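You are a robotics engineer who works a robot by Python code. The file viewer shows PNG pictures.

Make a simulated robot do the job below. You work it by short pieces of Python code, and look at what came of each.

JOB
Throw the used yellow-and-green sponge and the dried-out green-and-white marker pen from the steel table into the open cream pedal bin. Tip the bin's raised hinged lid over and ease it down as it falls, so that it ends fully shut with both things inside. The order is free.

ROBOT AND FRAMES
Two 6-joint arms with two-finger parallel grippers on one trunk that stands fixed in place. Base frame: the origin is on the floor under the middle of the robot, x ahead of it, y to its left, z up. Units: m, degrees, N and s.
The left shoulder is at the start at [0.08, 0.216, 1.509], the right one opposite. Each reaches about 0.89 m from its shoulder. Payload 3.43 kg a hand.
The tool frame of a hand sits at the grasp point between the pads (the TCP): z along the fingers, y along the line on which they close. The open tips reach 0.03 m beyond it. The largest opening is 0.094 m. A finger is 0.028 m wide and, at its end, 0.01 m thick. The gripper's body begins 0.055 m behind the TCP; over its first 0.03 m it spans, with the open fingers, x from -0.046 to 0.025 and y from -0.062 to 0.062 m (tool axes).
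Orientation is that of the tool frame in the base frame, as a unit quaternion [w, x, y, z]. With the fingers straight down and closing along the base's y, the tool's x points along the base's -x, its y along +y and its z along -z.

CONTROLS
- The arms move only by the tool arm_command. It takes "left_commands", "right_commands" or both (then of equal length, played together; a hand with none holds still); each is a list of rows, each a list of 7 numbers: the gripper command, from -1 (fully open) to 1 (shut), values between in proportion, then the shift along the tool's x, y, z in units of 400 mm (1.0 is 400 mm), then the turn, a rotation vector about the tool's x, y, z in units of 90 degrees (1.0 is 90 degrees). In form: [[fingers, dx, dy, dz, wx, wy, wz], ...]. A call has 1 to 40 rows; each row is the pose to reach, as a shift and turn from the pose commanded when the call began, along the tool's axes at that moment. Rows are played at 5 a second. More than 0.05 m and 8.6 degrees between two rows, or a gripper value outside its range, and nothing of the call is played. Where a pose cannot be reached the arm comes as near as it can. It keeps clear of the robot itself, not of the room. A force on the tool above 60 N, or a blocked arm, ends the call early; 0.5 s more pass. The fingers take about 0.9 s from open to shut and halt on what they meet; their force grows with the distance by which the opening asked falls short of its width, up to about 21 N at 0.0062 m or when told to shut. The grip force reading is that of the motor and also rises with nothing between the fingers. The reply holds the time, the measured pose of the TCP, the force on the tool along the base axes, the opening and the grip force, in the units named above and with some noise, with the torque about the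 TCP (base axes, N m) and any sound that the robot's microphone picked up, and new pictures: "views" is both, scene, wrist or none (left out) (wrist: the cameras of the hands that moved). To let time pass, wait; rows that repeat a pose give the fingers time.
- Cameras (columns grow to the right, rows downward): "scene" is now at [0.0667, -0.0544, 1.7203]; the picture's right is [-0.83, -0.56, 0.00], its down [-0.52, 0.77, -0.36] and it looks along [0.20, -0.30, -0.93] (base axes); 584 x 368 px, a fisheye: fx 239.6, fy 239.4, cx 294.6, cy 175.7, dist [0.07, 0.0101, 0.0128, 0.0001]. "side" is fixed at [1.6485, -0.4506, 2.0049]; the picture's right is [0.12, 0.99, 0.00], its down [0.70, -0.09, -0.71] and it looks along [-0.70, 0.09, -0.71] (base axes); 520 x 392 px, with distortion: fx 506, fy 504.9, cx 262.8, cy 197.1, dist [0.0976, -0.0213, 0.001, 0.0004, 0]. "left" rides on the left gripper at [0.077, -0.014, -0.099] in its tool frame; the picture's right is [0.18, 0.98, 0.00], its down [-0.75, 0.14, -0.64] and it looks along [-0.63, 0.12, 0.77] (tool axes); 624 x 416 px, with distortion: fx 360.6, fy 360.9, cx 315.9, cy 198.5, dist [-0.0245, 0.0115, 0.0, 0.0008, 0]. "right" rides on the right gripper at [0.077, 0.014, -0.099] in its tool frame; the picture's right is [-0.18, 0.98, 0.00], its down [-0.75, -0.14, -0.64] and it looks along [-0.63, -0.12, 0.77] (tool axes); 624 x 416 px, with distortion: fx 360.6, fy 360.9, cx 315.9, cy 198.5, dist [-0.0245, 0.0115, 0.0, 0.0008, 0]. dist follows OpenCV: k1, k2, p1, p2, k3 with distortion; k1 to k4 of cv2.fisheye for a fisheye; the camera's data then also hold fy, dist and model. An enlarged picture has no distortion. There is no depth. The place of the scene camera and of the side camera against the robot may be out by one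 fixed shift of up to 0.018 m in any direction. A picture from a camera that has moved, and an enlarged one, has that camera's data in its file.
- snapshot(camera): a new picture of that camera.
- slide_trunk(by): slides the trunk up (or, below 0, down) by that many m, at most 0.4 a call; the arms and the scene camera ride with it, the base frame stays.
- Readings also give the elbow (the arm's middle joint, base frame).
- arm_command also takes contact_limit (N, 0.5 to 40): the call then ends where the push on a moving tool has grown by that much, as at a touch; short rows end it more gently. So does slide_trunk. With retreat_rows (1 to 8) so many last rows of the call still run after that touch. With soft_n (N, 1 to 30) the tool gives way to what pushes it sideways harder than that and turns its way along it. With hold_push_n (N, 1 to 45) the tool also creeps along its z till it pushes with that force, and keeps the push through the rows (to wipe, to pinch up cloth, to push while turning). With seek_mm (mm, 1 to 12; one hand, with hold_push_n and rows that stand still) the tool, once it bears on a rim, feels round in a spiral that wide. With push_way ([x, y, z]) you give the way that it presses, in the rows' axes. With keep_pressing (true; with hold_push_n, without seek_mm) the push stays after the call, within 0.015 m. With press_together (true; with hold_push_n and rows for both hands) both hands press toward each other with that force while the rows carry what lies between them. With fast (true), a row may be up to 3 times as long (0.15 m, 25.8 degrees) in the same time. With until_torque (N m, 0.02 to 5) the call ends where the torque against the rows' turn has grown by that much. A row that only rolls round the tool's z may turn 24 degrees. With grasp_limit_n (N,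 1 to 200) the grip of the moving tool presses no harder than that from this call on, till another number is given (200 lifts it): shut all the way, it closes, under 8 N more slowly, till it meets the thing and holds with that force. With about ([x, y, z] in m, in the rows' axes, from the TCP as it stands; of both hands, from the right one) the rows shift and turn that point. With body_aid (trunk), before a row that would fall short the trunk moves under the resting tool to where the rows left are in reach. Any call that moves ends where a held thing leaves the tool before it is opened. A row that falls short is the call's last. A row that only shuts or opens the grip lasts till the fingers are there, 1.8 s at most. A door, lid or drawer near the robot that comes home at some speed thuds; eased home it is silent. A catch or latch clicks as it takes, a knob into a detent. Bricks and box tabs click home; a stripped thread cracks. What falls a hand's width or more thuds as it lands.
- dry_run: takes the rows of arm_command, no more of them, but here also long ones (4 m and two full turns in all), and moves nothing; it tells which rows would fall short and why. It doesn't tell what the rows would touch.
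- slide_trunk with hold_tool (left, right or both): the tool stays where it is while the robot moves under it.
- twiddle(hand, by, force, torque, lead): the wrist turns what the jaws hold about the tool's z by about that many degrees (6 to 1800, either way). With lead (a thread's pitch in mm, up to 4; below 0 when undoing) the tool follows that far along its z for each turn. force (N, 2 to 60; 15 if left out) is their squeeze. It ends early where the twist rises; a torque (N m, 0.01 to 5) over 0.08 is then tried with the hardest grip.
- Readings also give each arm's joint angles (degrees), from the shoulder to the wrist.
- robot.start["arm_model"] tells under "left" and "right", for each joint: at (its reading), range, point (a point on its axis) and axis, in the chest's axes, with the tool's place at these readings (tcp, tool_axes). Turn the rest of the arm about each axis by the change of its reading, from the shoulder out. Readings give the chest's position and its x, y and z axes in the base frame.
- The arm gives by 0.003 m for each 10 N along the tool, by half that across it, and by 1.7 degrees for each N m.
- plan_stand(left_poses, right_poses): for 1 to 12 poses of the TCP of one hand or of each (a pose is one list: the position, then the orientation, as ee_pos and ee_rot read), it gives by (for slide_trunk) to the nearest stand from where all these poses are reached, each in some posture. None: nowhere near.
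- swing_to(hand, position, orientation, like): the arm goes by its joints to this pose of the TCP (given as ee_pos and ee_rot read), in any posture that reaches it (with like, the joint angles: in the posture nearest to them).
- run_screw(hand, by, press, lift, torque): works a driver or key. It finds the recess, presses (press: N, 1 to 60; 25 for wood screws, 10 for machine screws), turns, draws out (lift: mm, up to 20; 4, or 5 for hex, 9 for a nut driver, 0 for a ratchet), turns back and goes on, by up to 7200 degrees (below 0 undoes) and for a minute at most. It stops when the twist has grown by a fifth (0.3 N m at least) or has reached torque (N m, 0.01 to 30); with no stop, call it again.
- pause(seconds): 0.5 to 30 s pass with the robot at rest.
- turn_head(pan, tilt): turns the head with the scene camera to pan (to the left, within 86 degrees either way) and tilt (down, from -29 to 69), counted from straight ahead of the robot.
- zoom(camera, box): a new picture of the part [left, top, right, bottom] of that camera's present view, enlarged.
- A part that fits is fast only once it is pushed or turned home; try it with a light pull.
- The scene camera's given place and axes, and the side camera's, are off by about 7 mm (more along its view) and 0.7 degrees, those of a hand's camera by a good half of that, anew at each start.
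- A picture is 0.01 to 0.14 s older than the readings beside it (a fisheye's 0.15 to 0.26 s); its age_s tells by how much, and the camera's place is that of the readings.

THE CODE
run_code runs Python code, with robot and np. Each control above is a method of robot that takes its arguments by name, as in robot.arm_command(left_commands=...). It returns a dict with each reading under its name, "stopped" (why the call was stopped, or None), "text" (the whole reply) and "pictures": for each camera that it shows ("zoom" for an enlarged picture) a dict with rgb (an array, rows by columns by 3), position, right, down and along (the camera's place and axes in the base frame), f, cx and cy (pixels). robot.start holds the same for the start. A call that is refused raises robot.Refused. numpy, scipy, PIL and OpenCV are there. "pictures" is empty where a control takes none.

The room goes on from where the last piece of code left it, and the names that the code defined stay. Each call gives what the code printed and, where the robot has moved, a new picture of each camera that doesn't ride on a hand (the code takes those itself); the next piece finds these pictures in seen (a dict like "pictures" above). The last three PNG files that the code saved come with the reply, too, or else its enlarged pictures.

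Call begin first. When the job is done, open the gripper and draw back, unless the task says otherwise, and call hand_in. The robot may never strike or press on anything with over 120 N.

Request:
begin()

```text
The code runs in /workdir/runs/start0.
t: 0.0
left_ee_pos: [0.5719, 0.0031, 1.0731]
left_ee_rot: [0.0, -0.001, 1.0, 0.0]
left_contact_force: [-0.1, 0.3, 0.4]
left_moment: [0.0, 0.03, -0.01]
left_gripper_width: 0.0939
left_grasp_force: 0.2
left_joint angles: [-23.4, 31.7, 0.0, 75.6, 0.0, -107.3, 23.4]
left_elbow: [0.2839, 0.1259, 1.2207]
right_ee_pos: [0.281, -0.2712, 1.0474]
right_ee_rot: [0.0, 0.0, 1.0, -0.001]
right_contact_force: [-0.4, -0.4, -0.1]
right_moment: [-0.03, 0.02, -0.03]
right_gripper_width: 0.094
right_grasp_force: 0.1
right_joint angles: [15.3, -21.4, 0.0, 135.4, -0.1, -114.0, -15.4]
right_elbow: [-0.0107, -0.1888, 1.1578]
trunk travel left (down, up): [-0.84, 0.0]
chest position: [0.0008, -0.0003, 1.5091]
chest axes: [[1.0, -0.0002, -0.0002], [0.0002, 1.0, 0.0001], [0.0002, -0.0001, 1.0]]
head pan, tilt: [-56.2, 68.8]
at 0 s; pictures: scene, side
```

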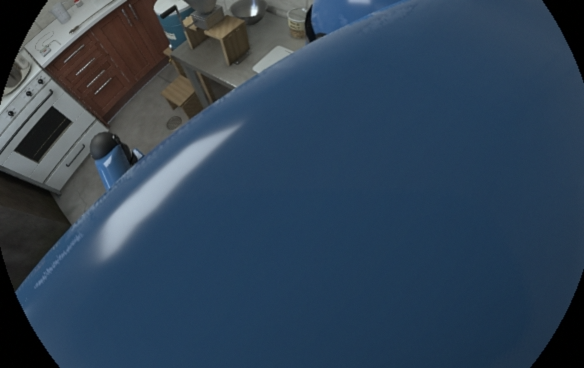

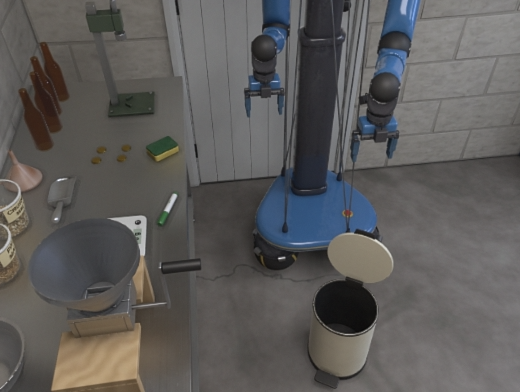

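```python
import numpy as np, cv2
from PIL import Image
print(robot.start.keys())
print(robot.start['arm_model'])
for k,v in robot.start['pictures'].items():
    print(k,{a:b for a,b in v.items() if a!='rgb'})
def save(p,name,s=1):
    im=Image.fromarray(p['rgb'])
    if s!=1: im=im.resize((int(im.width*s),int(im.height*s)),Image.LANCZOS)
    im.save(name)
z1=robot.zoom(camera='side',box=[100,110,240,290]); save(z1['pictures']['zoom'],'a.png')
z2=robot.zoom(camera='side',box=[280,220,420,392]); save(z2['pictures']['zoom'],'b.png')
r=robot.turn_head(pan=-20,tilt=45); save(r['pictures']['scene'],'c.png',2)
print(r['text'])
```

```text
dict_keys(['stopped', 'text', 't', 'left_ee_pos', 'left_ee_rot', 'left_contact_force', 'left_moment', 'left_gripper_width', 'left_grasp_force', 'left_joint angles', 'left_elbow', 'right_ee_pos', 'right_ee_rot', 'right_contact_force', 'right_moment', 'right_gripper_width', 'right_grasp_force', 'right_joint angles', 'right_elbow', 'trunk travel left (down, up)', 'chest position', 'chest axes', 'head pan, tilt', 'pictures', 'arm_model'])
{'left': {'at': [-23.43, 31.67, 0.0, 75.62, 0.0, -107.29, 23.41], 'range': [[-107.0, 107.0], [-66.0, 124.0], [0.0, 0.0], [2.0, 147.0], [-164.0, 164.0], [-115.0, 115.0], [-172.0, 172.0]], 'point': [[0.0797, 0.2157, 0.1021], [0.0797, 0.2157, 0.0002], [0.1321, 0.193, -0.0923], [0.2833, 0.1275, -0.2888], [0.3824, 0.0846, -0.2939], [0.5716, 0.0026, -0.2297], [0.5716, 0.0026, -0.2997]], 'axis': [[-0.0002, 0.0001, 1.0], [-0.3976, -0.9176, 0.0], [0.0, 0.0, 0.0], [-0.3976, -0.9176, 0.0], [-0.8761, 0.3796, -0.2973], [-0.3976, -0.9176, -0.0001], [-0.0002, 0.0, 1.0]], 'slides': [False, False, False, False, False, False, False], 'tcp': [0.5716, 0.0026, -0.4347], 'tool_axes': [[-1.0, 0.0002, -0.0002], [0.0002, 1.0, 0.0], [0.0002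, 0.0, -1.0]]}, 'right': {'at': [15.32, -21.35, 0.0, 135.38, -0.1, -113.99, -15.35], 'range': [[-107.0, 107.0], [-66.0, 124.0], [0.0, 0.0], [2.0, 147.0], [-164.0, 164.0], [-115.0, 115.0], [-172.0, 172.0]], 'point': [[0.0797, -0.2155, 0.1021], [0.0797, -0.2155, 0.0002], [0.0416, -0.2051, -0.101], [-0.0143, -0.1898, -0.3508], [0.0898, -0.2183, -0.3432], [0.28, -0.2704, -0.2553], [0.28, -0.2705, -0.3253]], 'axis': [[0.0002, -0.0001, -1.0], [-0.2642, -0.9645, 0.0], [0.0, 0.0, 0.0], [-0.2642, -0.9645, 0.0], [0.8808, -0.2413, 0.4073], [-0.2649, -0.9643, 0.0015], [0.0004, -0.0017, -1.0]], 'slides': [False, False, False, False, False, False, False], 'tcp': [0.2801, -0.2708, -0.4603], 'tool_axes': [[-1.0, 0.0001, -0.0004], [0.0001, 1.0, -0.0017], [0.0004, -0.0017, -1.0]]}}
scene {'position': array([ 0.0667, -0.0544,  1.7203]), 'right': array([-8.309e-01, -5.565e-01,  1.000e-04]), 'down': array([-0.5187,  0.7744, -0.3622]), 'along': array([ 0.2015, -0.301 , -0.9321]), 'f': 239.6, 'cx': 294.6, 'cy': 175.7, 'fy': 239.4, 'dist': array([0.07  , 0.0101, 0.0128, 0.0001]), 'model': 'fisheye', 'age_s': 0.169}
right {'position': array([ 0.2038, -0.2579,  1.1461]), 'right': array([ 0.1827,  0.9831, -0.0027]), 'down': array([ 0.7542, -0.1385,  0.6419]), 'along': array([ 0.6306, -0.1193, -0.7669]), 'f': 360.6, 'cx': 315.9, 'cy': 198.5, 'fy': 360.9, 'dist': array([-0.0245,  0.0115,  0.    ,  0.0008,  0.    ]), 'model': 'radial', 'age_s': 0.023}
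left {'position': array([ 0.4954, -0.0137,  1.1715]), 'right': array([-0.1833,  0.9831,  0.0014]), 'down': array([0.7535, 0.1396, 0.6424]), 'along': array([ 0.6313,  0.1188, -0.7664]), 'f': 360.6, 'cx': 315.9, 'cy': 198.5, 'fy': 360.9, 'dist': array([-0.0245,  0.0115,  0.    ,  0.0008,  0.    ]), 'model': 'radial', 'age_s': 0.023}
side {'position': array([ 1.6485, -0.4506,  2.0049]), 'right': array([0.1229, 0.9924, 0.    ]), 'down': array([ 0.7029, -0.0871, -0.7059]), 'along': array([-0.7005,  0.0868, -0.7083]), 'f': 506.0, 'cx': 262.8, 'cy': 197.1, 'fy': 504.9, 'dist': array([ 0.0976, -0.0213,  0.001 ,  0.0004,  0.    ]), 'model': 'radial', 'age_s': 0.035}
t: 1.4
left_ee_pos: [0.572, 0.0032, 1.0731]
left_ee_rot: [0.0, -0.001, 1.0, 0.0]
left_contact_force: [-0.9, 0.0, -0.1]
left_moment: [-0.02, -0.02, -0.02]
left_gripper_width: 0.0939
left_grasp_force: 0.0
left_joint angles: [-23.4, 31.7, 0.0, 75.6, 0.0, -107.3, 23.4]
left_elbow: [0.2839, 0.1259, 1.2207]
right_ee_pos: [0.2811, -0.2712, 1.0474]
right_ee_rot: [0.0, 0.0, 1.0, -0.001]
right_contact_force: [0.6, 0.7, 0.8]
right_moment: [0.03, 0.01, 0.03]
right_gripper_width: 0.094
right_grasp_force: 0.2
right_joint angles: [15.3, -21.4, 0.0, 135.4, -0.1, -114.0, -15.4]
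right_elbow: [-0.0107, -0.1888, 1.1578]
trunk travel left (down, up): [-0.84, 0.0]
chest position: [0.0009, -0.0003, 1.5091]
chest axes: [[1.0, 0.0, -0.0003], [0.0, 1.0, 0.0], [0.0003, 0.0, 1.0]]
head pan, tilt: [-20.1, 45.0]
at 1 s; pictures: scene, side, a.png, b.png, c.png
```

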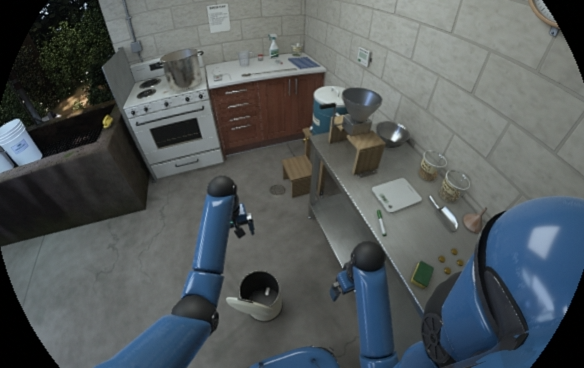

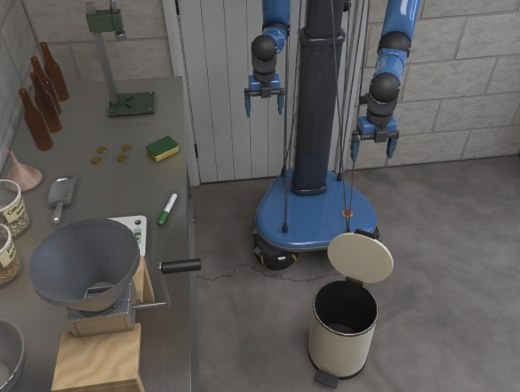

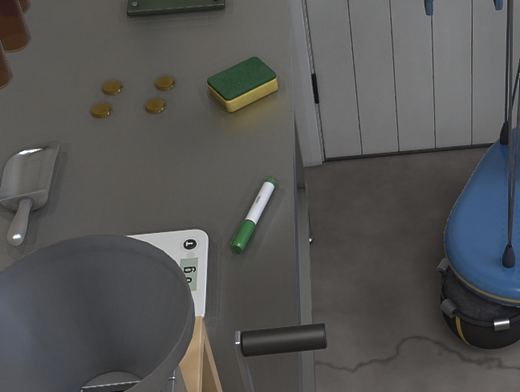

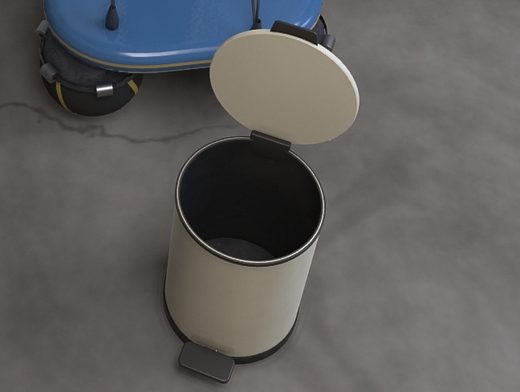

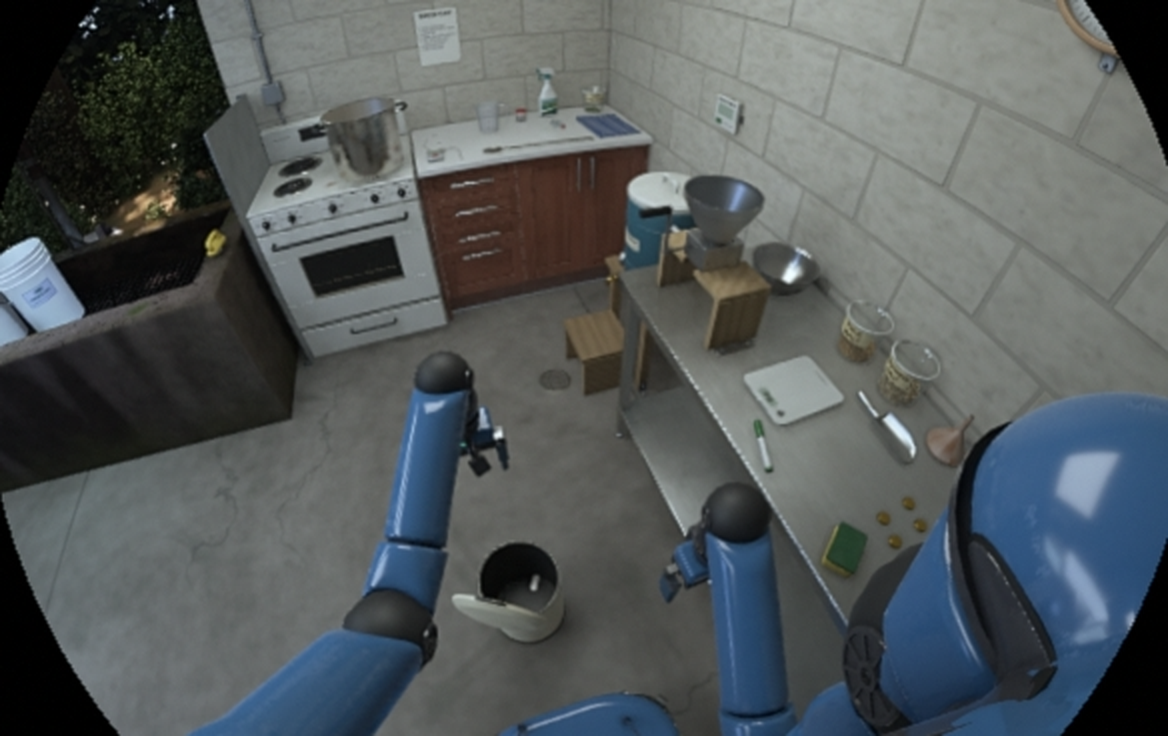

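```python
from scipy.spatial.transform import Rotation as Rot
def ray(p,u,v):
    f=p['f']; fy=p.get('fy',f); K=np.array([[f,0,p['cx']],[0,fy,p['cy']],[0,0,1.]])
    pt=np.array([[[u,v]]],float)
    d=p.get('dist',None)
    if d is None: x,y=(u-p['cx'])/f,(v-p['cy'])/fy
    elif p.get('model')=='fisheye': x,y=cv2.fisheye.undistortPoints(pt,K,np.array(d,float))[0,0]
    else: x,y=cv2.undistortPoints(pt,K,np.array(d,float))[0,0]
    w=x*np.array(p['right'])+y*np.array(p['down'])+np.array(p['along'])
    return np.array(p['position'],float),w/np.linalg.norm(w)
def proj(p,X):
    X=np.atleast_2d(np.array(X,float))-p['position']
    c=np.stack([X@p['right'],X@p['down'],X@p['along']],1)
    f=p['f']; fy=p.get('fy',f); K=np.array([[f,0,p['cx']],[0,fy,p['cy']],[0,0,1.]])
    d=p.get('dist',None)
    if d is None: return np.stack([c[:,0]/c[:,2]*f+p['cx'],c[:,1]/c[:,2]*fy+p['cy']],1)
    if p.get('model')=='fisheye': return cv2.fisheye.projectPoints(c[None],np.zeros(3),np.zeros(3),K,np.array(d,float))[0][0]
    return cv2.projectPoints(c,np.zeros(3),np.zeros(3),K,np.array(d,float))[0][:,0]
def tri(*obs):
    A=np.zeros((3,3));b=np.zeros(3);R=[ray(*o) for o in obs]
    for o,d in R:
        M=np.eye(3)-np.outer(d,d);A+=M;b+=M@o
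    X=np.linalg.solve(A,b)
    return X.round(4),[round(float(np.linalg.norm(np.cross(X-o,d))),4) for o,d in R]
def onz(p,u,v,z):
    o,d=ray(p,u,v);return (o+d*(z-o[2])/d[2]).round(4)
S1=z1['pictures']['zoom'];S2=z2['pictures']['zoom']
print({a:b for a,b in S1.items() if a!='rgb'})
h1=robot.zoom(camera='scene',box=[215,255,305,335])['pictures']['zoom'];save(h1,'a.png',1.5)
h2=robot.zoom(camera='scene',box=[350,190,470,300])['pictures']['zoom'];save(h2,'b.png',1.5)
print(h1['rgb'].shape,{a:b for a,b in h1.items() if a!='rgb'})
l0=robot.snapshot(camera='left')['pictures']['left'];r0=robot.snapshot(camera='right')['pictures']['right']
Image.fromarray(np.hstack([l0['rgb'],r0['rgb']])).save('c.png')
```

```text
{'position': array([ 1.6485, -0.4506,  2.0049]), 'right': array([0.1229, 0.9924, 0.    ]), 'down': array([ 0.7029, -0.0871, -0.7059]), 'along': array([-0.7005,  0.0868, -0.7083]), 'f': 1102.2, 'cx': 460.4, 'cy': 189.5, 'age_s': 0.035}
(584, 584, 3) {'position': array([ 0.1242, -0.0344,  1.755 ]), 'right': array([-0.3432, -0.9393,  0.    ]), 'down': array([-0.6645,  0.2428, -0.7067]), 'along': array([ 0.6638, -0.2426, -0.7075]), 'f': 1336.0, 'cx': 518.0, 'cy': -454.8, 'age_s': 0.189}
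at 1 s; pictures: a.png, b.png, c.png
```

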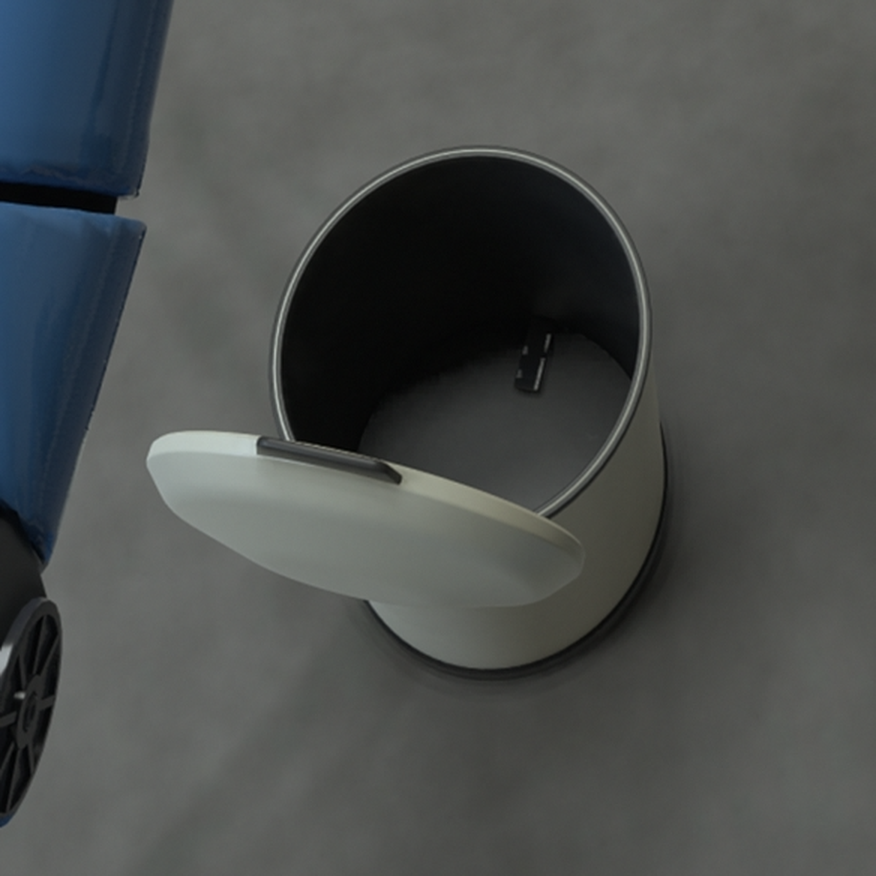

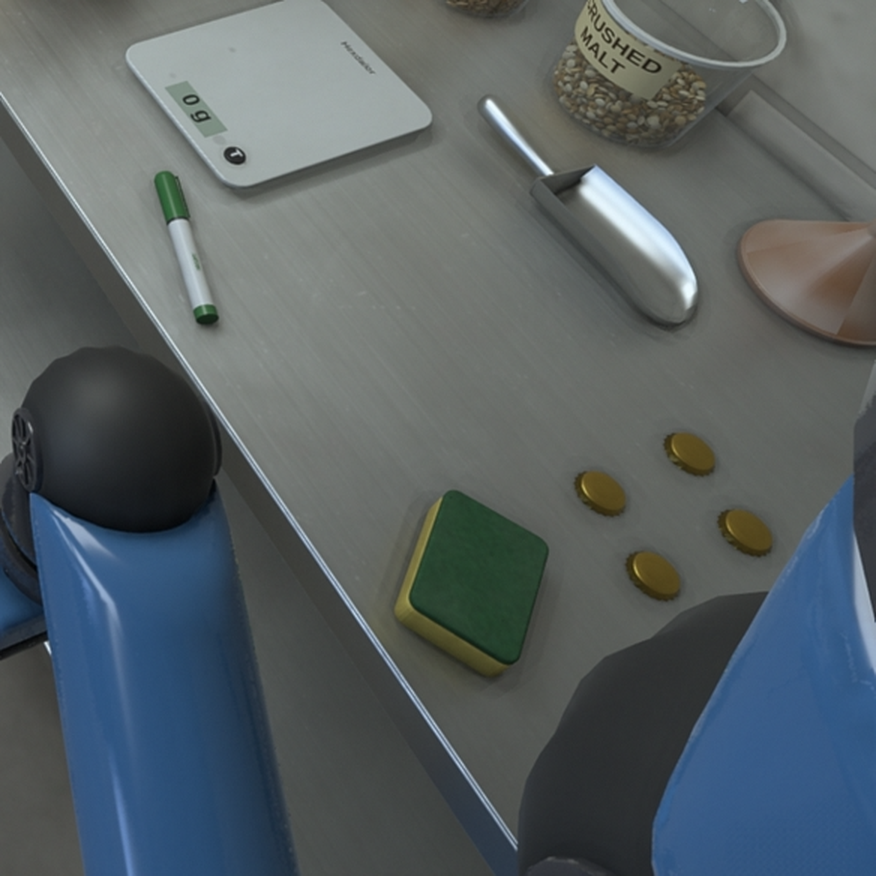

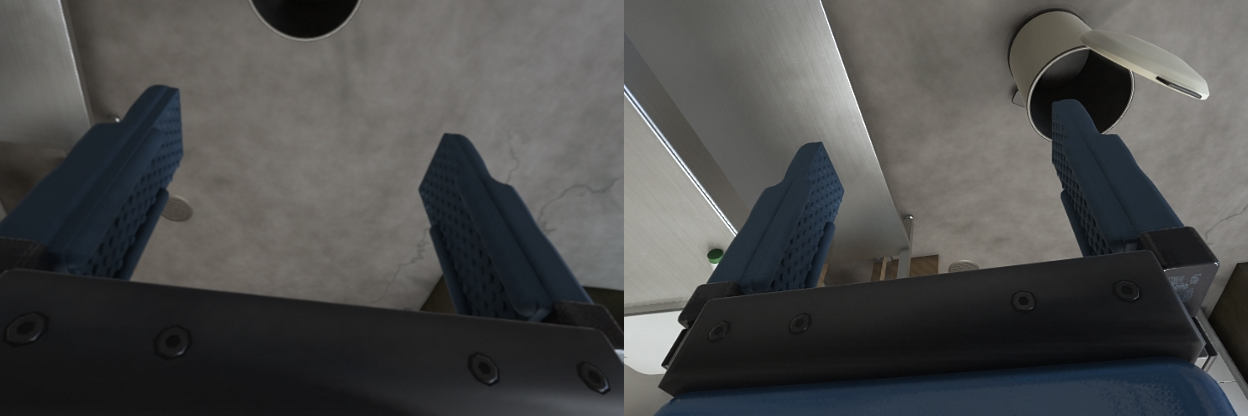

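```python
def H(p,u,v,s=1.5): return (p,(u+.5)/s-.5,(v+.5)/s-.5)
print('sponge')
print(tri((S1,225,100),H(h2,451,490)))
print(tri((S1,207,80),H(h2,550,545)))
print(tri((S1,255,56),H(h2,514,665)))
print(tri((S1,277,76),H(h2,409,603)))
print('marker')
print(tri((S1,237,249),H(h2,164,177)))
print(tri((S1,272,181),H(h2,207,316)))
print('caps')
print(tri((S1,155,104),H(h2,600,492)),tri((S1,165,81),H(h2,654,574)),tri((S1,101,109),H(h2,690,453)))
print('T',tri((S1,190,244),H(h2,235,156)))
print('tab',tri((S2,274,22),H(h1,400,478)),tri((S2,319,34),H(h1,260,441)))
from scipy.optimize import least_squares
rs=[(177,192),(186,165),(210,143),(240,137),(300,160),(318,182),(325,208),(316,238),(290,259),(258,265),(220,256),(190,230)]
rh=[(275,370),(290,290),(340,210),(410,162),(480,149),(550,168),(610,215),(645,290),(645,370),(615,445),(560,507),(285,425)]
def res(q):
    out=[]
    for u,v in rs:
        X=onz(S2,u,v,q[2]);out.append(np.hypot(*(X[:2]-q[:2]))-q[3])
    for u,v in rh:
        X=onz(*H(h1,u,v),q[2]);out.append(np.hypot(*(X[:2]-q[:2]))-q[3])
    return out
def onz(p,u,v,z):
    o,d=ray(p,u,v);return (o+d*(z-o[2])/d[2])
s=least_squares(res,[0.5,0,0.3,0.1]);print(s.x,np.round(s.fun,4))
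print('hinge',onz(S2,270,142,s.x[2]+.01),'pedal',onz(S2,206,362,0.03))
```

```text
sponge
(array([ 0.2979, -0.6529,  0.8821]), [0.0015, 0.0015])
(array([ 0.2455, -0.6841,  0.8841]), [0.0005, 0.0005])
(array([ 0.1951, -0.6069,  0.8843]), [0.0015, 0.0015])
(array([ 0.2481, -0.5721,  0.8821]), [0.0011, 0.0011])
marker
(array([ 0.6009, -0.6312,  0.8667]), [0.001, 0.001])
(array([ 0.4749, -0.5827,  0.8697]), [0.0006, 0.0006])
caps
(array([ 0.2652, -0.7678,  0.8583]), [0.0012, 0.0012]) (array([ 0.2094, -0.7559,  0.8588]), [0.0009, 0.0009]) (array([ 0.2651, -0.8528,  0.8571]), [0.0006, 0.0006])
T (array([ 0.5932, -0.6941,  0.8772]), [0.0008, 0.0008])
tab (array([0.4759, 0.039 , 0.6097]), [0.0034, 0.0034]) (array([0.5148, 0.1013, 0.6169]), [0.0045, 0.0045])
[ 0.62693257 -0.002513    0.34446194  0.12192352] [ 0.0048  0.0039  0.0055  0.0021 -0.0059 -0.0061 -0.0055 -0.0042 -0.0017
  0.0005  0.0033  0.0031  0.0054  0.005   0.0048  0.0031 -0.0002 -0.0051
 -0.0058 -0.0048 -0.0035 -0.0023 -0.      0.0039]
hinge [0.52646779 0.04928017 0.35446194] pedal [ 0.75126537 -0.08137964  0.03      ]
at 1 s; pictures: none, as the robot has not moved
```

```python
side0=robot.start['pictures']['side']
print('capper',onz(side0,131,104,0.86),'crank',tri((side0,198,264),H(r['pictures']['scene'],642,213,2)),tri((side0,162,268),H(r['pictures']['scene'],670,210,2)))
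ST={'r':r}
GR={'left':-1.0,'right':-1.0}
def upd(r):
    ST['r']=r;return r
def q2R(q): return Rot.from_quat([q[1],q[2],q[3],q[0]])
def R2q(R):
    q=R.as_quat();return [float(q[3]),float(q[0]),float(q[1]),float(q[2])]
def pose(h):
    r=ST['r'];return np.array(r[h+'_ee_pos'],float),q2R(r[h+'_ee_rot'])
def down(yaw): return Rot.from_euler('z',yaw,degrees=True)*Rot.from_matrix(np.diag([-1.,1,-1]))
def row(h,p,R,g):
    p0,R0=pose(h)
    return [float(g)]+list(map(float,R0.inv().apply(np.array(p)-p0)/0.4))+list(map(float,(R0.inv()*R).as_rotvec(degrees=True)/90))
def line(h,p,R=None,g=None,step=0.03,astep=6,n=None):
    p0,R0=pose(h);R=R0 if R is None else R;p=np.array(p,float);g=GR[h] if g is None else g
    rv=(R0.inv()*R).as_rotvec()
    if n is None: n=int(max(1,np.ceil(np.linalg.norm(p-p0)/step),np.ceil(np.degrees(np.linalg.norm(rv))/astep)))
    return [row(h,p0+(p-p0)*k/n,R0*Rot.from_rotvec(rv*k/n),g) for k in range(1,n+1)]
def show(r,h):
    print(h,'t',r['t'],'stop',r['stopped'],'pos',r[h+'_ee_pos'],'rot',r[h+'_ee_rot'],'F',r[h+'_contact_force'],'w',r[h+'_gripper_width'],'gf',r[h+'_grasp_force'],'J',r[h+'_joint angles'],'elb',r[h+'_elbow'],'chest',r['chest position'][2])
    known=('t:','left_','right_','trunk travel','chest ','head pan')
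    for l in r['text'].split('\n'):
        if l and not l.startswith(known): print('   >>',l)
def play(h,rows,**kw):
    r=upd(robot.arm_command(**{h+'_commands':rows},**kw));GR[h]=rows[-1][0];show(r,h);return r
def mv(h,p,R=None,g=None,step=0.03,astep=6,n=None,**kw): return play(h,line(h,p,R,g,step,astep,n),**kw)
def dry(h,rows): print(robot.dry_run(**{h+'_commands':rows})['text'])
def snap(c): return robot.snapshot(camera=c)['pictures'][c]
def zoom(c,box): return robot.zoom(camera=c,box=box)['pictures']['zoom']
dry('left',line('left',[0.36,0.36,1.10],down(0)))
dry('right',line('right',[0.247,-0.629,1.0],down(-58)))
```

```text
capper [-0.05287647 -0.75402086  0.86      ] crank (array([ 1.0301, -0.4993,  1.2081]), [0.0025, 0.0025]) (array([ 1.0277, -0.571 ,  1.2053]), [0.0005, 0.0005])
left hand would fall short: row 4, 5, 6, 7, 8, 9, 10, 11, 12, 13, 14 (row 4: joint 5 at its end (1 is at the shoulder); short by 0.022 m and 0.0 degrees; no clear posture reaches the last pose from here; it does with the tool turned by [11.0, -11.0, 0.0] degrees about the base axes; with body_aid the robot looks for a place from which the rows are in reach)
right hand would fall short: row 2, 3, 4, 5, 6, 7, 8, 9, 10, 11, 12, 13 (row 2: the arm would meet the robot's body; short by 0.007 m and 1.0 degrees; another posture of the arm reaches the last pose; with body_aid the robot looks for a place from which the rows are in reach)
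at 1 s; pictures: scene, side
```

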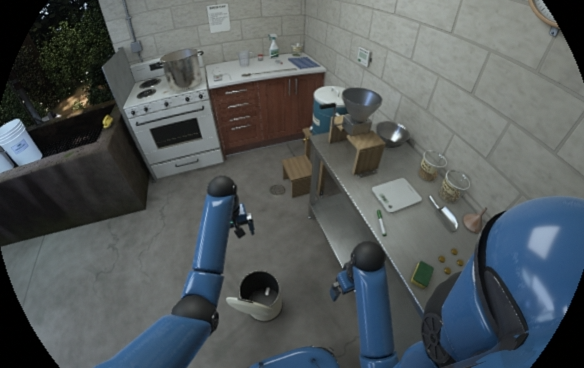

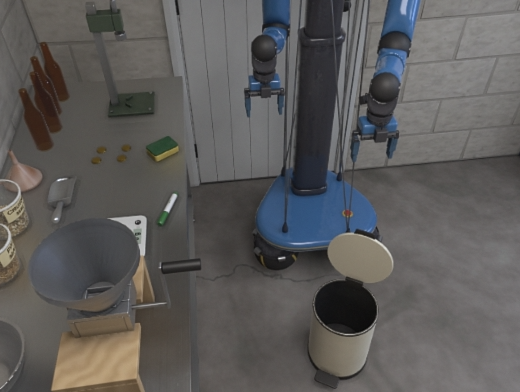

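```python
AM=robot.start['arm_model']
def fk(h,q,cz=None,full=False):
    m=AM[h];cz=ST['r']['chest position'][2] if cz is None else cz
    R=Rot.identity();t=np.zeros(3);pts=[]
    for i in range(7):
        a=np.array(m['axis'][i]);p=np.array(m['point'][i])
        pts.append(R.apply(p)+t+[0.0008,0,cz])
        if np.linalg.norm(a)<.5: continue
        Ri=Rot.from_rotvec(a/np.linalg.norm(a)*np.radians(q[i]-m['at'][i]))
        t=R.apply(p-Ri.apply(p))+t;R=R*Ri
    P=R.apply(m['tcp'])+t+[0.0008,0,cz];RR=R*Rot.from_matrix(np.array(m['tool_axes']).T)
    return (P,RR,np.array(pts)) if full else (P,RR)
IDX=[0,1,3,4,5,6]
def ik(h,p,R,q0=None,cz=None):
    q0=np.array(ST['r'][h+'_joint angles'] if q0 is None else q0,float)
    rg=np.array(AM[h]['range'])[IDX]
    def f(x):
        q=np.zeros(7);q[IDX]=x;P,RR=fk(h,q,cz)
        return np.r_[P-p,(RR*R.inv()).as_rotvec()*0.2]
    s=least_squares(f,np.clip(q0[IDX],rg[:,0]+.1,rg[:,1]-.1),bounds=(rg[:,0],rg[:,1]),x_scale=50)
    q=np.zeros(7);q[IDX]=s.x
    return q.round(1),round(float(np.linalg.norm(s.fun)),4)
for h,p,R in [('left',[0.45,0.40,1.05],down(0)),('right',[0.247,-0.629,1.0],down(-58)),('right',[0.247,-0.629,0.87],down(-58)),('right',[0.538,-0.607,0.98],down(-21)),('right',[0.538,-0.607,0.87],down(-21))]:
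    for cz in (1.509,1.4,1.3):
        q,e=ik(h,np.array(p),R,cz=cz);print(h,p,cz,q,e,fk(h,q,cz,True)[2][3].round(3))
dry('left',line('left',[0.50,0.40,1.04],down(0)))
def path(h,wps,g=None,step=0.03,astep=6):
    p0,R0=pose(h);g=GR[h] if g is None else g;rows=[]
    for p,R in wps:
        p=np.array(p,float);R=R0 if R is None else R;rv=(R0.inv()*R).as_rotvec()
        n=int(max(1,np.ceil(np.linalg.norm(p-p0)/step),np.ceil(np.degrees(np.linalg.norm(rv))/astep)))
        rows+=[row(h,p0+(p-p0)*k/n,R0*Rot.from_rotvec(rv*k/n),g) for k in range(1,n+1)]
        p0,R0=p,R
    return rows
dry('right',path('right',[([0.42,-0.30,1.03],down(-10)),([0.38,-0.52,1.02],down(-40)),([0.247,-0.629,1.0],down(-58))]))
```

```text
left [0.45, 0.4, 1.05] 1.509 [  26.5   11.3    0.   102.4   -0.  -113.7  -26.5] 0.0 [0.177 0.264 1.161]
left [0.45, 0.4, 1.05] 1.4 [  26.5   10.5    0.   118.    -0.  -115.   -26.5] 0.0566 [0.172 0.261 1.051]
left [0.45, 0.4, 1.05] 1.3 [  26.5   12.2    0.   129.1   -0.  -115.   -26.5] 0.1087 [0.181 0.266 0.954]
right [0.247, -0.629, 1.0] 1.509 [  68.1   14.8    0.    88.5   -0.  -103.3  -10.1] 0.0 [ 0.128 -0.335  1.168]
right [0.247, -0.629, 1.0] 1.4 [  68.1   16.7    0.   103.5   -0.  -115.   -10.1] 0.0228 [ 0.133 -0.345  1.064]
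right [0.247, -0.629, 1.0] 1.3 [  68.1   17.     0.   116.1   -0.  -115.   -10.1] 0.0768 [ 0.133 -0.347  0.964]
right [0.247, -0.629, 0.87] 1.509 [ 68.1  17.    0.   61.7  -0.  -78.7 -10.1] 0.0 [ 0.133 -0.347  1.173]
right [0.247, -0.629, 0.87] 1.4 [ 68.1  14.5   0.   85.1  -0.  -99.6 -10.1] 0.0 [ 0.128 -0.333  1.059]
right [0.247, -0.629, 0.87] 1.3 [  68.1   17.     0.    99.2   -0.  -115.   -10.1] 0.0056 [ 0.133 -0.347  0.964]
right [0.538, -0.607, 0.98] 1.509 [ 40.6  54.7   0.   15.   -0.  -69.7 -19.5] 0.0 [ 0.321 -0.422  1.33 ]
right [0.538, -0.607, 0.98] 1.4 [ 40.6  45.1   0.   54.2  -0.  -99.3 -19.5] 0.0 [ 0.295 -0.4    1.171]
right [0.538, -0.607, 0.98] 1.3 [  40.6   48.8    0.    65.3   -0.  -114.1  -19.6] 0.0 [ 0.306 -0.409  1.089]
right [0.538, -0.607, 0.87] 1.509 [ 40.6  47.    0.   12.5  -0.  -51.7 -19.6] 0.046 [ 0.301 -0.404  1.289]
right [0.538, -0.607, 0.87] 1.4 [ 40.6  55.8   0.   12.5  -0.  -68.2 -19.5] 0.0002 [ 0.324 -0.424  1.227]
right [0.538, -0.607, 0.87] 1.3 [ 40.6  45.    0.   52.5  -0.  -97.5 -19.5] 0.0 [ 0.295 -0.399  1.07 ]
every row is in reach
every row is in reach
at 1 s; pictures: scene, side
```

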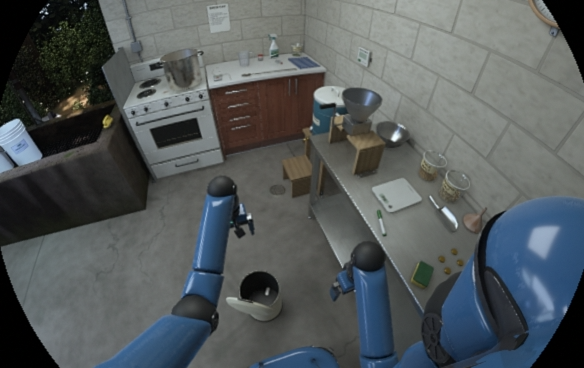

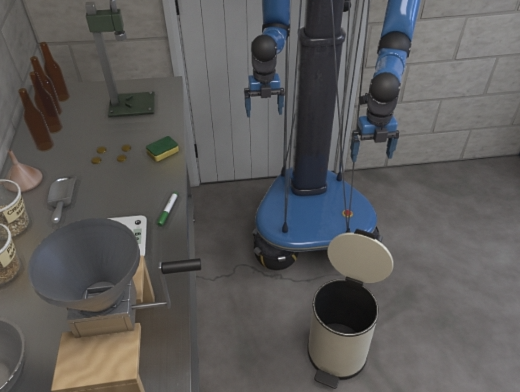

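```python
mv('left',[0.50,0.42,1.04],down(0))
r=play('right',path('right',[([0.42,-0.30,1.03],down(-10)),([0.38,-0.52,1.02],down(-40)),([0.247,-0.629,0.98],down(-58))]))
w1=snap('right');save(w1,'a.png',2)
print(proj(w1,[[0.2979,-0.6529,0.8821],[0.2455,-0.6841,0.8841],[0.1951,-0.6069,0.8843],[0.2481,-0.5721,0.8821]])*2)
```

```text
left t 5.0 stop None pos [0.502, 0.4201, 1.0406] rot [0.0, -0.001, 1.0, 0.0] F [-0.6, 0.6, -1.0] w 0.0939 gf 0.0 J [25.9, 19.4, 0.0, 89.3, 0.0, -108.7, -25.9] elb [0.2195, 0.2842, 1.179] chest 1.5091
   >> left joints allow a turn about the tool's z of: [140.0, -190.0]
right t 9.4 stop None pos [0.247, -0.6294, 0.9782] rot [-0.001, 0.485, 0.875, 0.001] F [0.3, 0.1, -0.1] w 0.094 gf 0.2 J [68.1, 14.6, 0.0, 85.2, 0.2, -99.9, -10.2] elb [0.1263, -0.3333, 1.1681] chest 1.5091
   >> right joints allow a turn about the tool's z of: [180.0, -160.0]
[[751.33523498 285.28696728]
 [561.22983253 315.41543077]
 [461.15435188   2.53610589]
 [721.03807335 -62.16151604]]
at 9 s; pictures: scene, side, a.png
```

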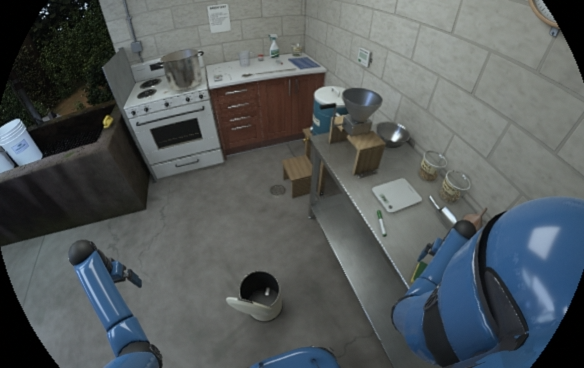

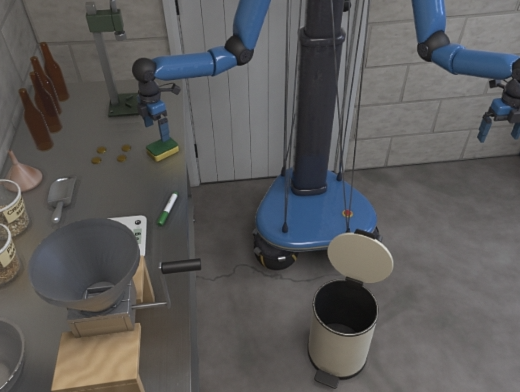

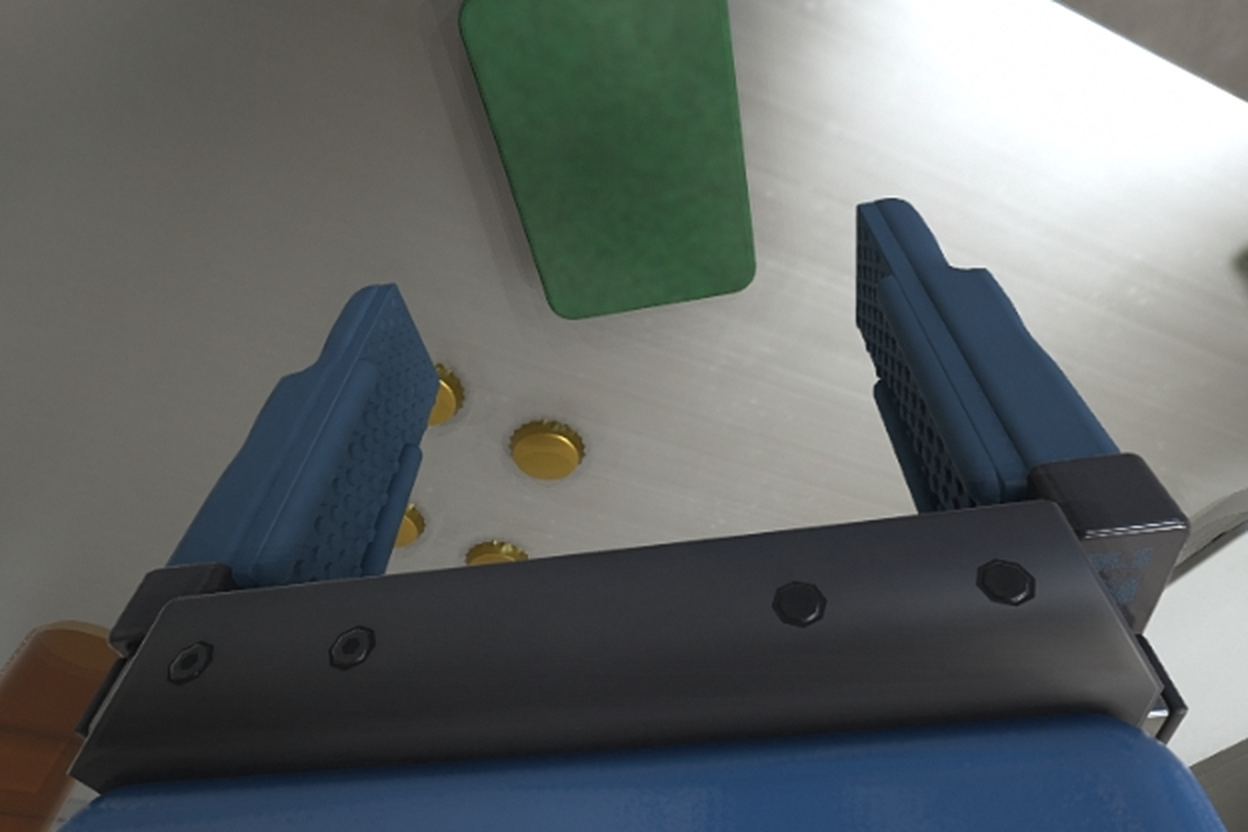

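```python
for u,v in [(758,288),(556,323),(457,3)]: print(onz(*H(w1,u,v,2),0.883))
mv('right',[0.247,-0.629,0.925],down(-58),step=0.02)
mv('right',[0.247,-0.629,0.889],down(-58),step=0.01,contact_limit=6)
w2=snap('right');save(w2,'a.png',1.5)
save(zoom('side',[120,90,210,180]),'b.png',1.5)
```

```text
[ 0.2997193  -0.65248038  0.883     ]
[ 0.24475123 -0.68812743  0.883     ]
[ 0.1938667  -0.60764723  0.883     ]
right t 10.4 stop None pos [0.2448, -0.6276, 0.9265] rot [-0.002, 0.485, 0.875, 0.001] F [0.1, 0.0, 0.2] w 0.094 gf 0.0 J [68.1, 14.5, 0.0, 75.9, 0.1, -90.6, -10.2] elb [0.1263, -0.3333, 1.1681] chest 1.5091
   >> right joints allow a turn about the tool's z of: [180.0, -160.0]
right t 12.2 stop None pos [0.2482, -0.6295, 0.8898] rot [0.004, 0.485, 0.875, -0.002] F [0.6, 0.5, 1.0] w 0.094 gf 0.2 J [68.0, 15.7, 0.0, 67.5, 0.1, -82.7, -10.1] elb [0.1268, -0.3368, 1.1713] chest 1.5092
   >> right joints allow a turn about the tool's z of: [180.0, -160.0]
at 12 s; pictures: scene, side, a.png, b.png
```

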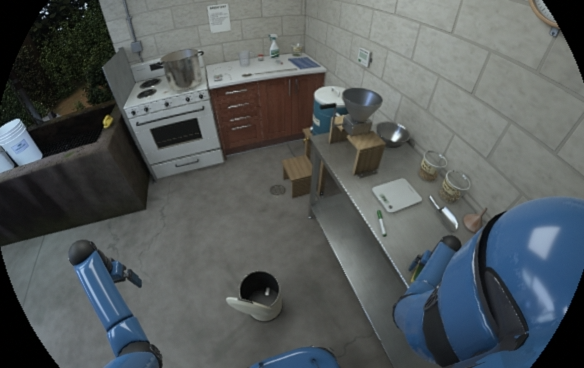

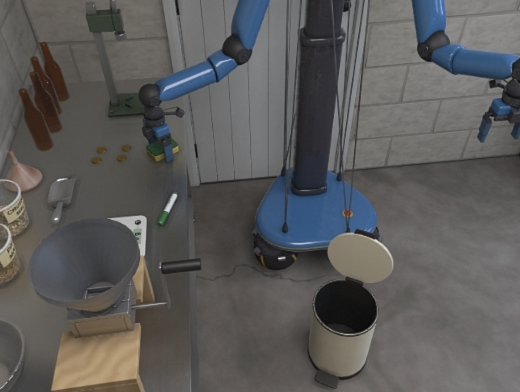

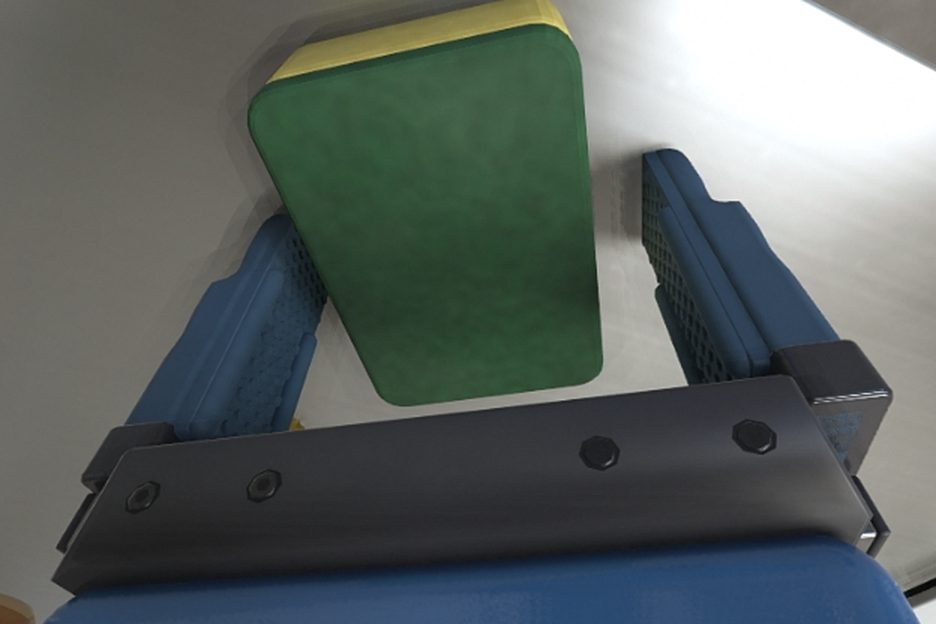

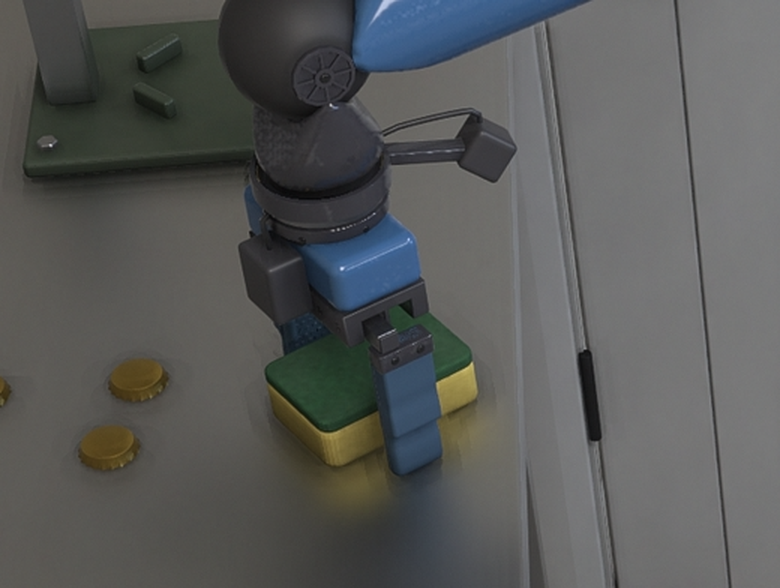

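```python
r=play('right',[[1,0,0,0,0,0,0]]*3,grasp_limit_n=10)
mv('right',[0.247,-0.629,0.98],down(-58),step=0.02)
save(snap('right'),'a.png',1.5)
for z in (0.45,0.35,0.28,0.2):
  for cz in (0.9,0.8,0.7):
    q,e=ik('right',np.array([0.635,-0.005,z]),down(21),cz=cz);print(z,cz,q,e,fk('right',q,cz,True)[2][[3,5]].round(3).tolist())
```

```text
right t 16.1 stop None pos [0.2486, -0.6295, 0.8898] rot [0.004, 0.485, 0.875, -0.002] F [0.0, 0.3, 2.5] w 0.0502 gf 7.1 J [67.9, 15.7, 0.0, 67.4, 0.1, -82.7, -10.0] elb [0.1268, -0.3368, 1.1713] chest 1.5091
   >> right joints allow a turn about the tool's z of: [180.0, -160.0]
right t 17.6 stop None pos [0.2465, -0.6303, 0.9791] rot [-0.001, 0.484, 0.875, 0.002] F [-0.8, -0.3, -0.1] w 0.0427 gf 8.4 J [68.0, 14.7, 0.0, 84.9, 0.0, -99.9, -10.1] elb [0.1279, -0.3352, 1.1686] chest 1.5091
   >> right joints allow a turn about the tool's z of: [180.0, -160.0]
0.45 0.9 [-20.8  42.8   0.   53.    0.  -95.9  -0.2] 0.0 [[0.336, -0.119, 0.659], [0.635, -0.005, 0.655]]
0.45 0.8 [ -20.8   45.5    0.    66.2    0.  -111.6   -0.2] 0.0 [[0.346, -0.115, 0.573], [0.635, -0.005, 0.656]]
0.45 0.7 [ -20.8   53.1    0.    66.5    0.  -115.    -0.2] 0.0381 [[0.372, -0.105, 0.512], [0.647, -0.0, 0.637]]
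0.35 0.9 [-20.8  53.9   0.   12.5   0.  -66.1  -0.2] 0.0017 [[0.375, -0.104, 0.717], [0.633, -0.006, 0.555]]
0.35 0.8 [-20.8  42.8   0.   53.    0.  -95.9  -0.2] 0.0 [[0.336, -0.119, 0.559], [0.635, -0.005, 0.555]]
0.35 0.7 [ -20.8   45.5    0.    66.2    0.  -111.6   -0.2] 0.0 [[0.346, -0.115, 0.473], [0.635, -0.005, 0.556]]
0.28 0.9 [-20.8  48.2   0.   12.5   0.  -55.3  -0.2] 0.0311 [[0.356, -0.111, 0.686], [0.598, -0.019, 0.499]]
0.28 0.8 [-20.8  46.    0.   34.3   0.  -80.3  -0.2] 0.0 [[0.348, -0.114, 0.575], [0.635, -0.005, 0.485]]
0.28 0.7 [ -20.8   43.     0.    58.     0.  -101.1   -0.2] 0.0 [[0.337, -0.118, 0.46], [0.635, -0.005, 0.485]]
0.2 0.9 [-20.8  42.2   0.   12.5   0.  -43.7  -0.2] 0.0726 [[0.334, -0.119, 0.657], [0.556, -0.035, 0.443]]
0.2 0.8 [-20.8  49.8   0.   12.5   0.  -58.3  -0.2] 0.0221 [[0.362, -0.109, 0.595], [0.608, -0.015, 0.414]]
0.2 0.7 [-20.8  44.2   0.   41.4   0.  -85.6  -0.2] 0.0 [[0.342, -0.116, 0.466], [0.635, -0.005, 0.405]]
at 18 s; pictures: scene, side, a.png
```

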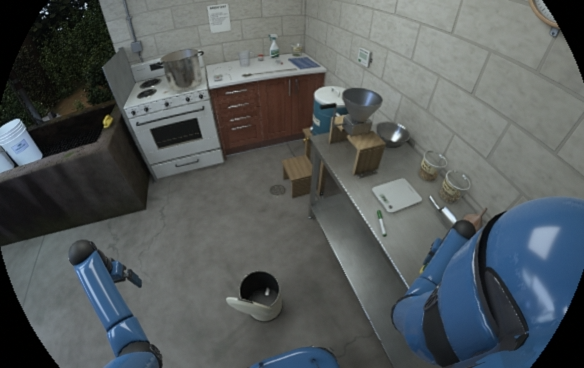

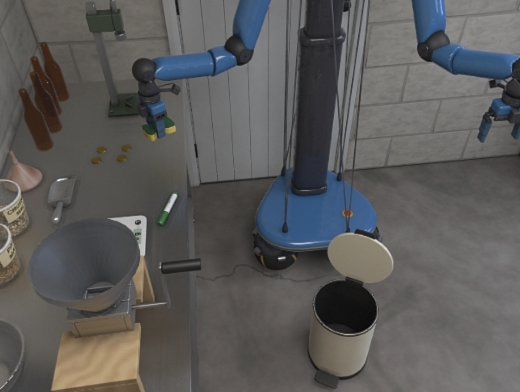

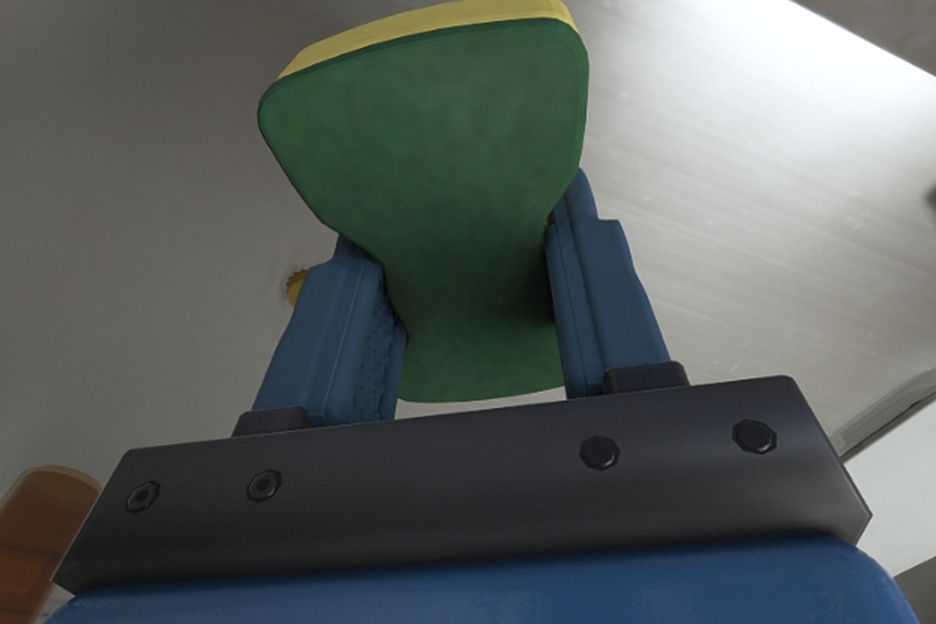

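```python
rows=path('right',[([0.40,-0.52,1.03],down(-35)),([0.58,-0.28,1.09],down(10)),([0.635,-0.05,1.12],down(50))],step=0.025,astep=5)
print(len(rows));dry('right',rows)
r=play('right',rows)
r=upd(robot.slide_trunk(by=-0.35));show(r,'right')
r=upd(robot.turn_head(pan=0,tilt=55));save(r['pictures']['scene'],'a.png',2)
```

```text
31
every row is in reach
right t 24.5 stop None pos [0.6385, -0.0494, 1.1165] rot [-0.002, -0.42, 0.908, 0.0] F [0.0, 0.1, -0.5] w 0.0427 gf 8.4 J [-16.5, 41.9, 0.0, 65.5, 0.0, -107.6, -33.0] elb [0.3355, -0.139, 1.2642] chest 1.5091
   >> right joints allow a turn about the tool's z of: [200.0, -130.0]
right t 29.3 stop None pos [0.6386, -0.0498, 0.7682] rot [-0.002, -0.423, 0.906, 0.0] F [-0.4, -0.1, -0.1] w 0.0427 gf 8.7 J [-16.5, 41.7, 0.0, 65.4, 0.0, -107.4, -33.6] elb [0.3388, -0.1382, 0.913] chest 1.1602
at 31 s; pictures: scene, side, a.png
```

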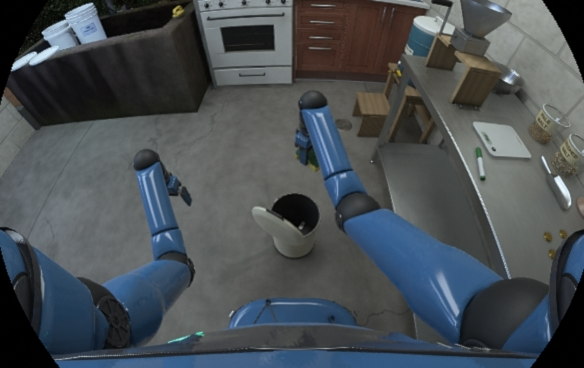

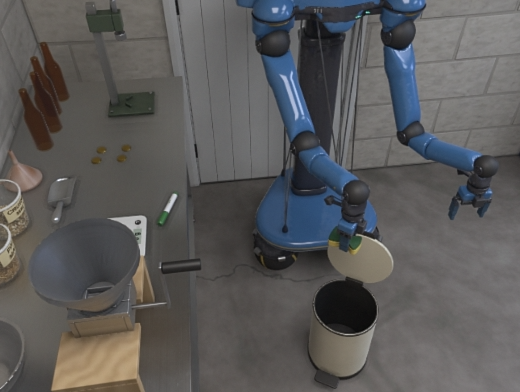

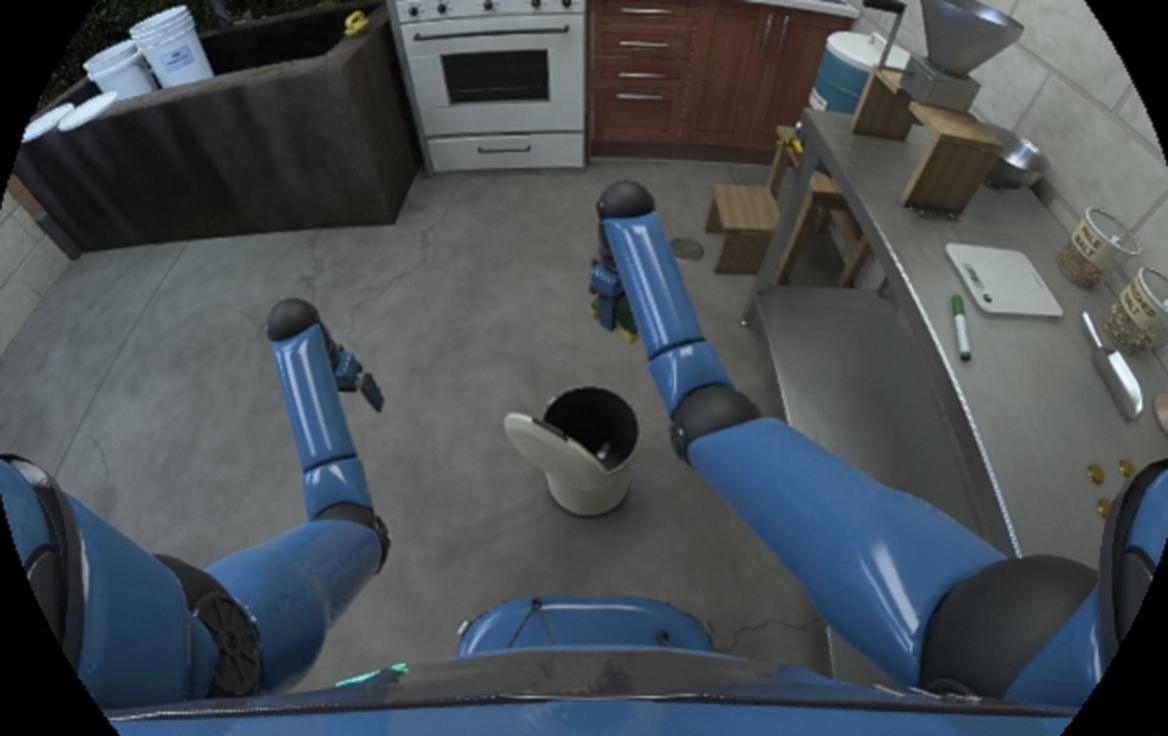

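```python
h3=zoom('scene',[240,180,330,270]);save(h3,'b.png',1.5)
def frame(z,xh):
    z=np.array(z,float);z/=np.linalg.norm(z);x=np.array(xh,float);x-=z*(x@z);x/=np.linalg.norm(x)
    return Rot.from_matrix(np.stack([x,np.cross(z,x),z],1))
Rl=frame([0.05,-0.45,-0.85],[0,1,0]);pl=np.array([0.60,0.30,0.66])
print(ik('left',pl,Rl));dry('left',line('left',pl,Rl))
mv('left',pl,Rl)
l1=snap('left');save(l1,'a.png',2)
```

```text
(array([  19.5,   31.6,    0. ,   59.6,   27.5,  -97.2, -108.3]), 0.0)
every row is in reach
left t 34.3 stop None pos [0.6022, 0.2985, 0.6596] rot [0.188, 0.693, 0.68, -0.151] F [-0.8, 0.1, 0.2] w 0.0939 gf 0.0 J [19.2, 32.1, 0.0, 58.7, 27.3, -97.0, -108.4] elb [0.2919, 0.2869, 0.8729] chest 1.1602
   >> left joints allow a turn about the tool's z of: [60.0, -280.0]
at 34 s; pictures: scene, side, b.png, a.png
```

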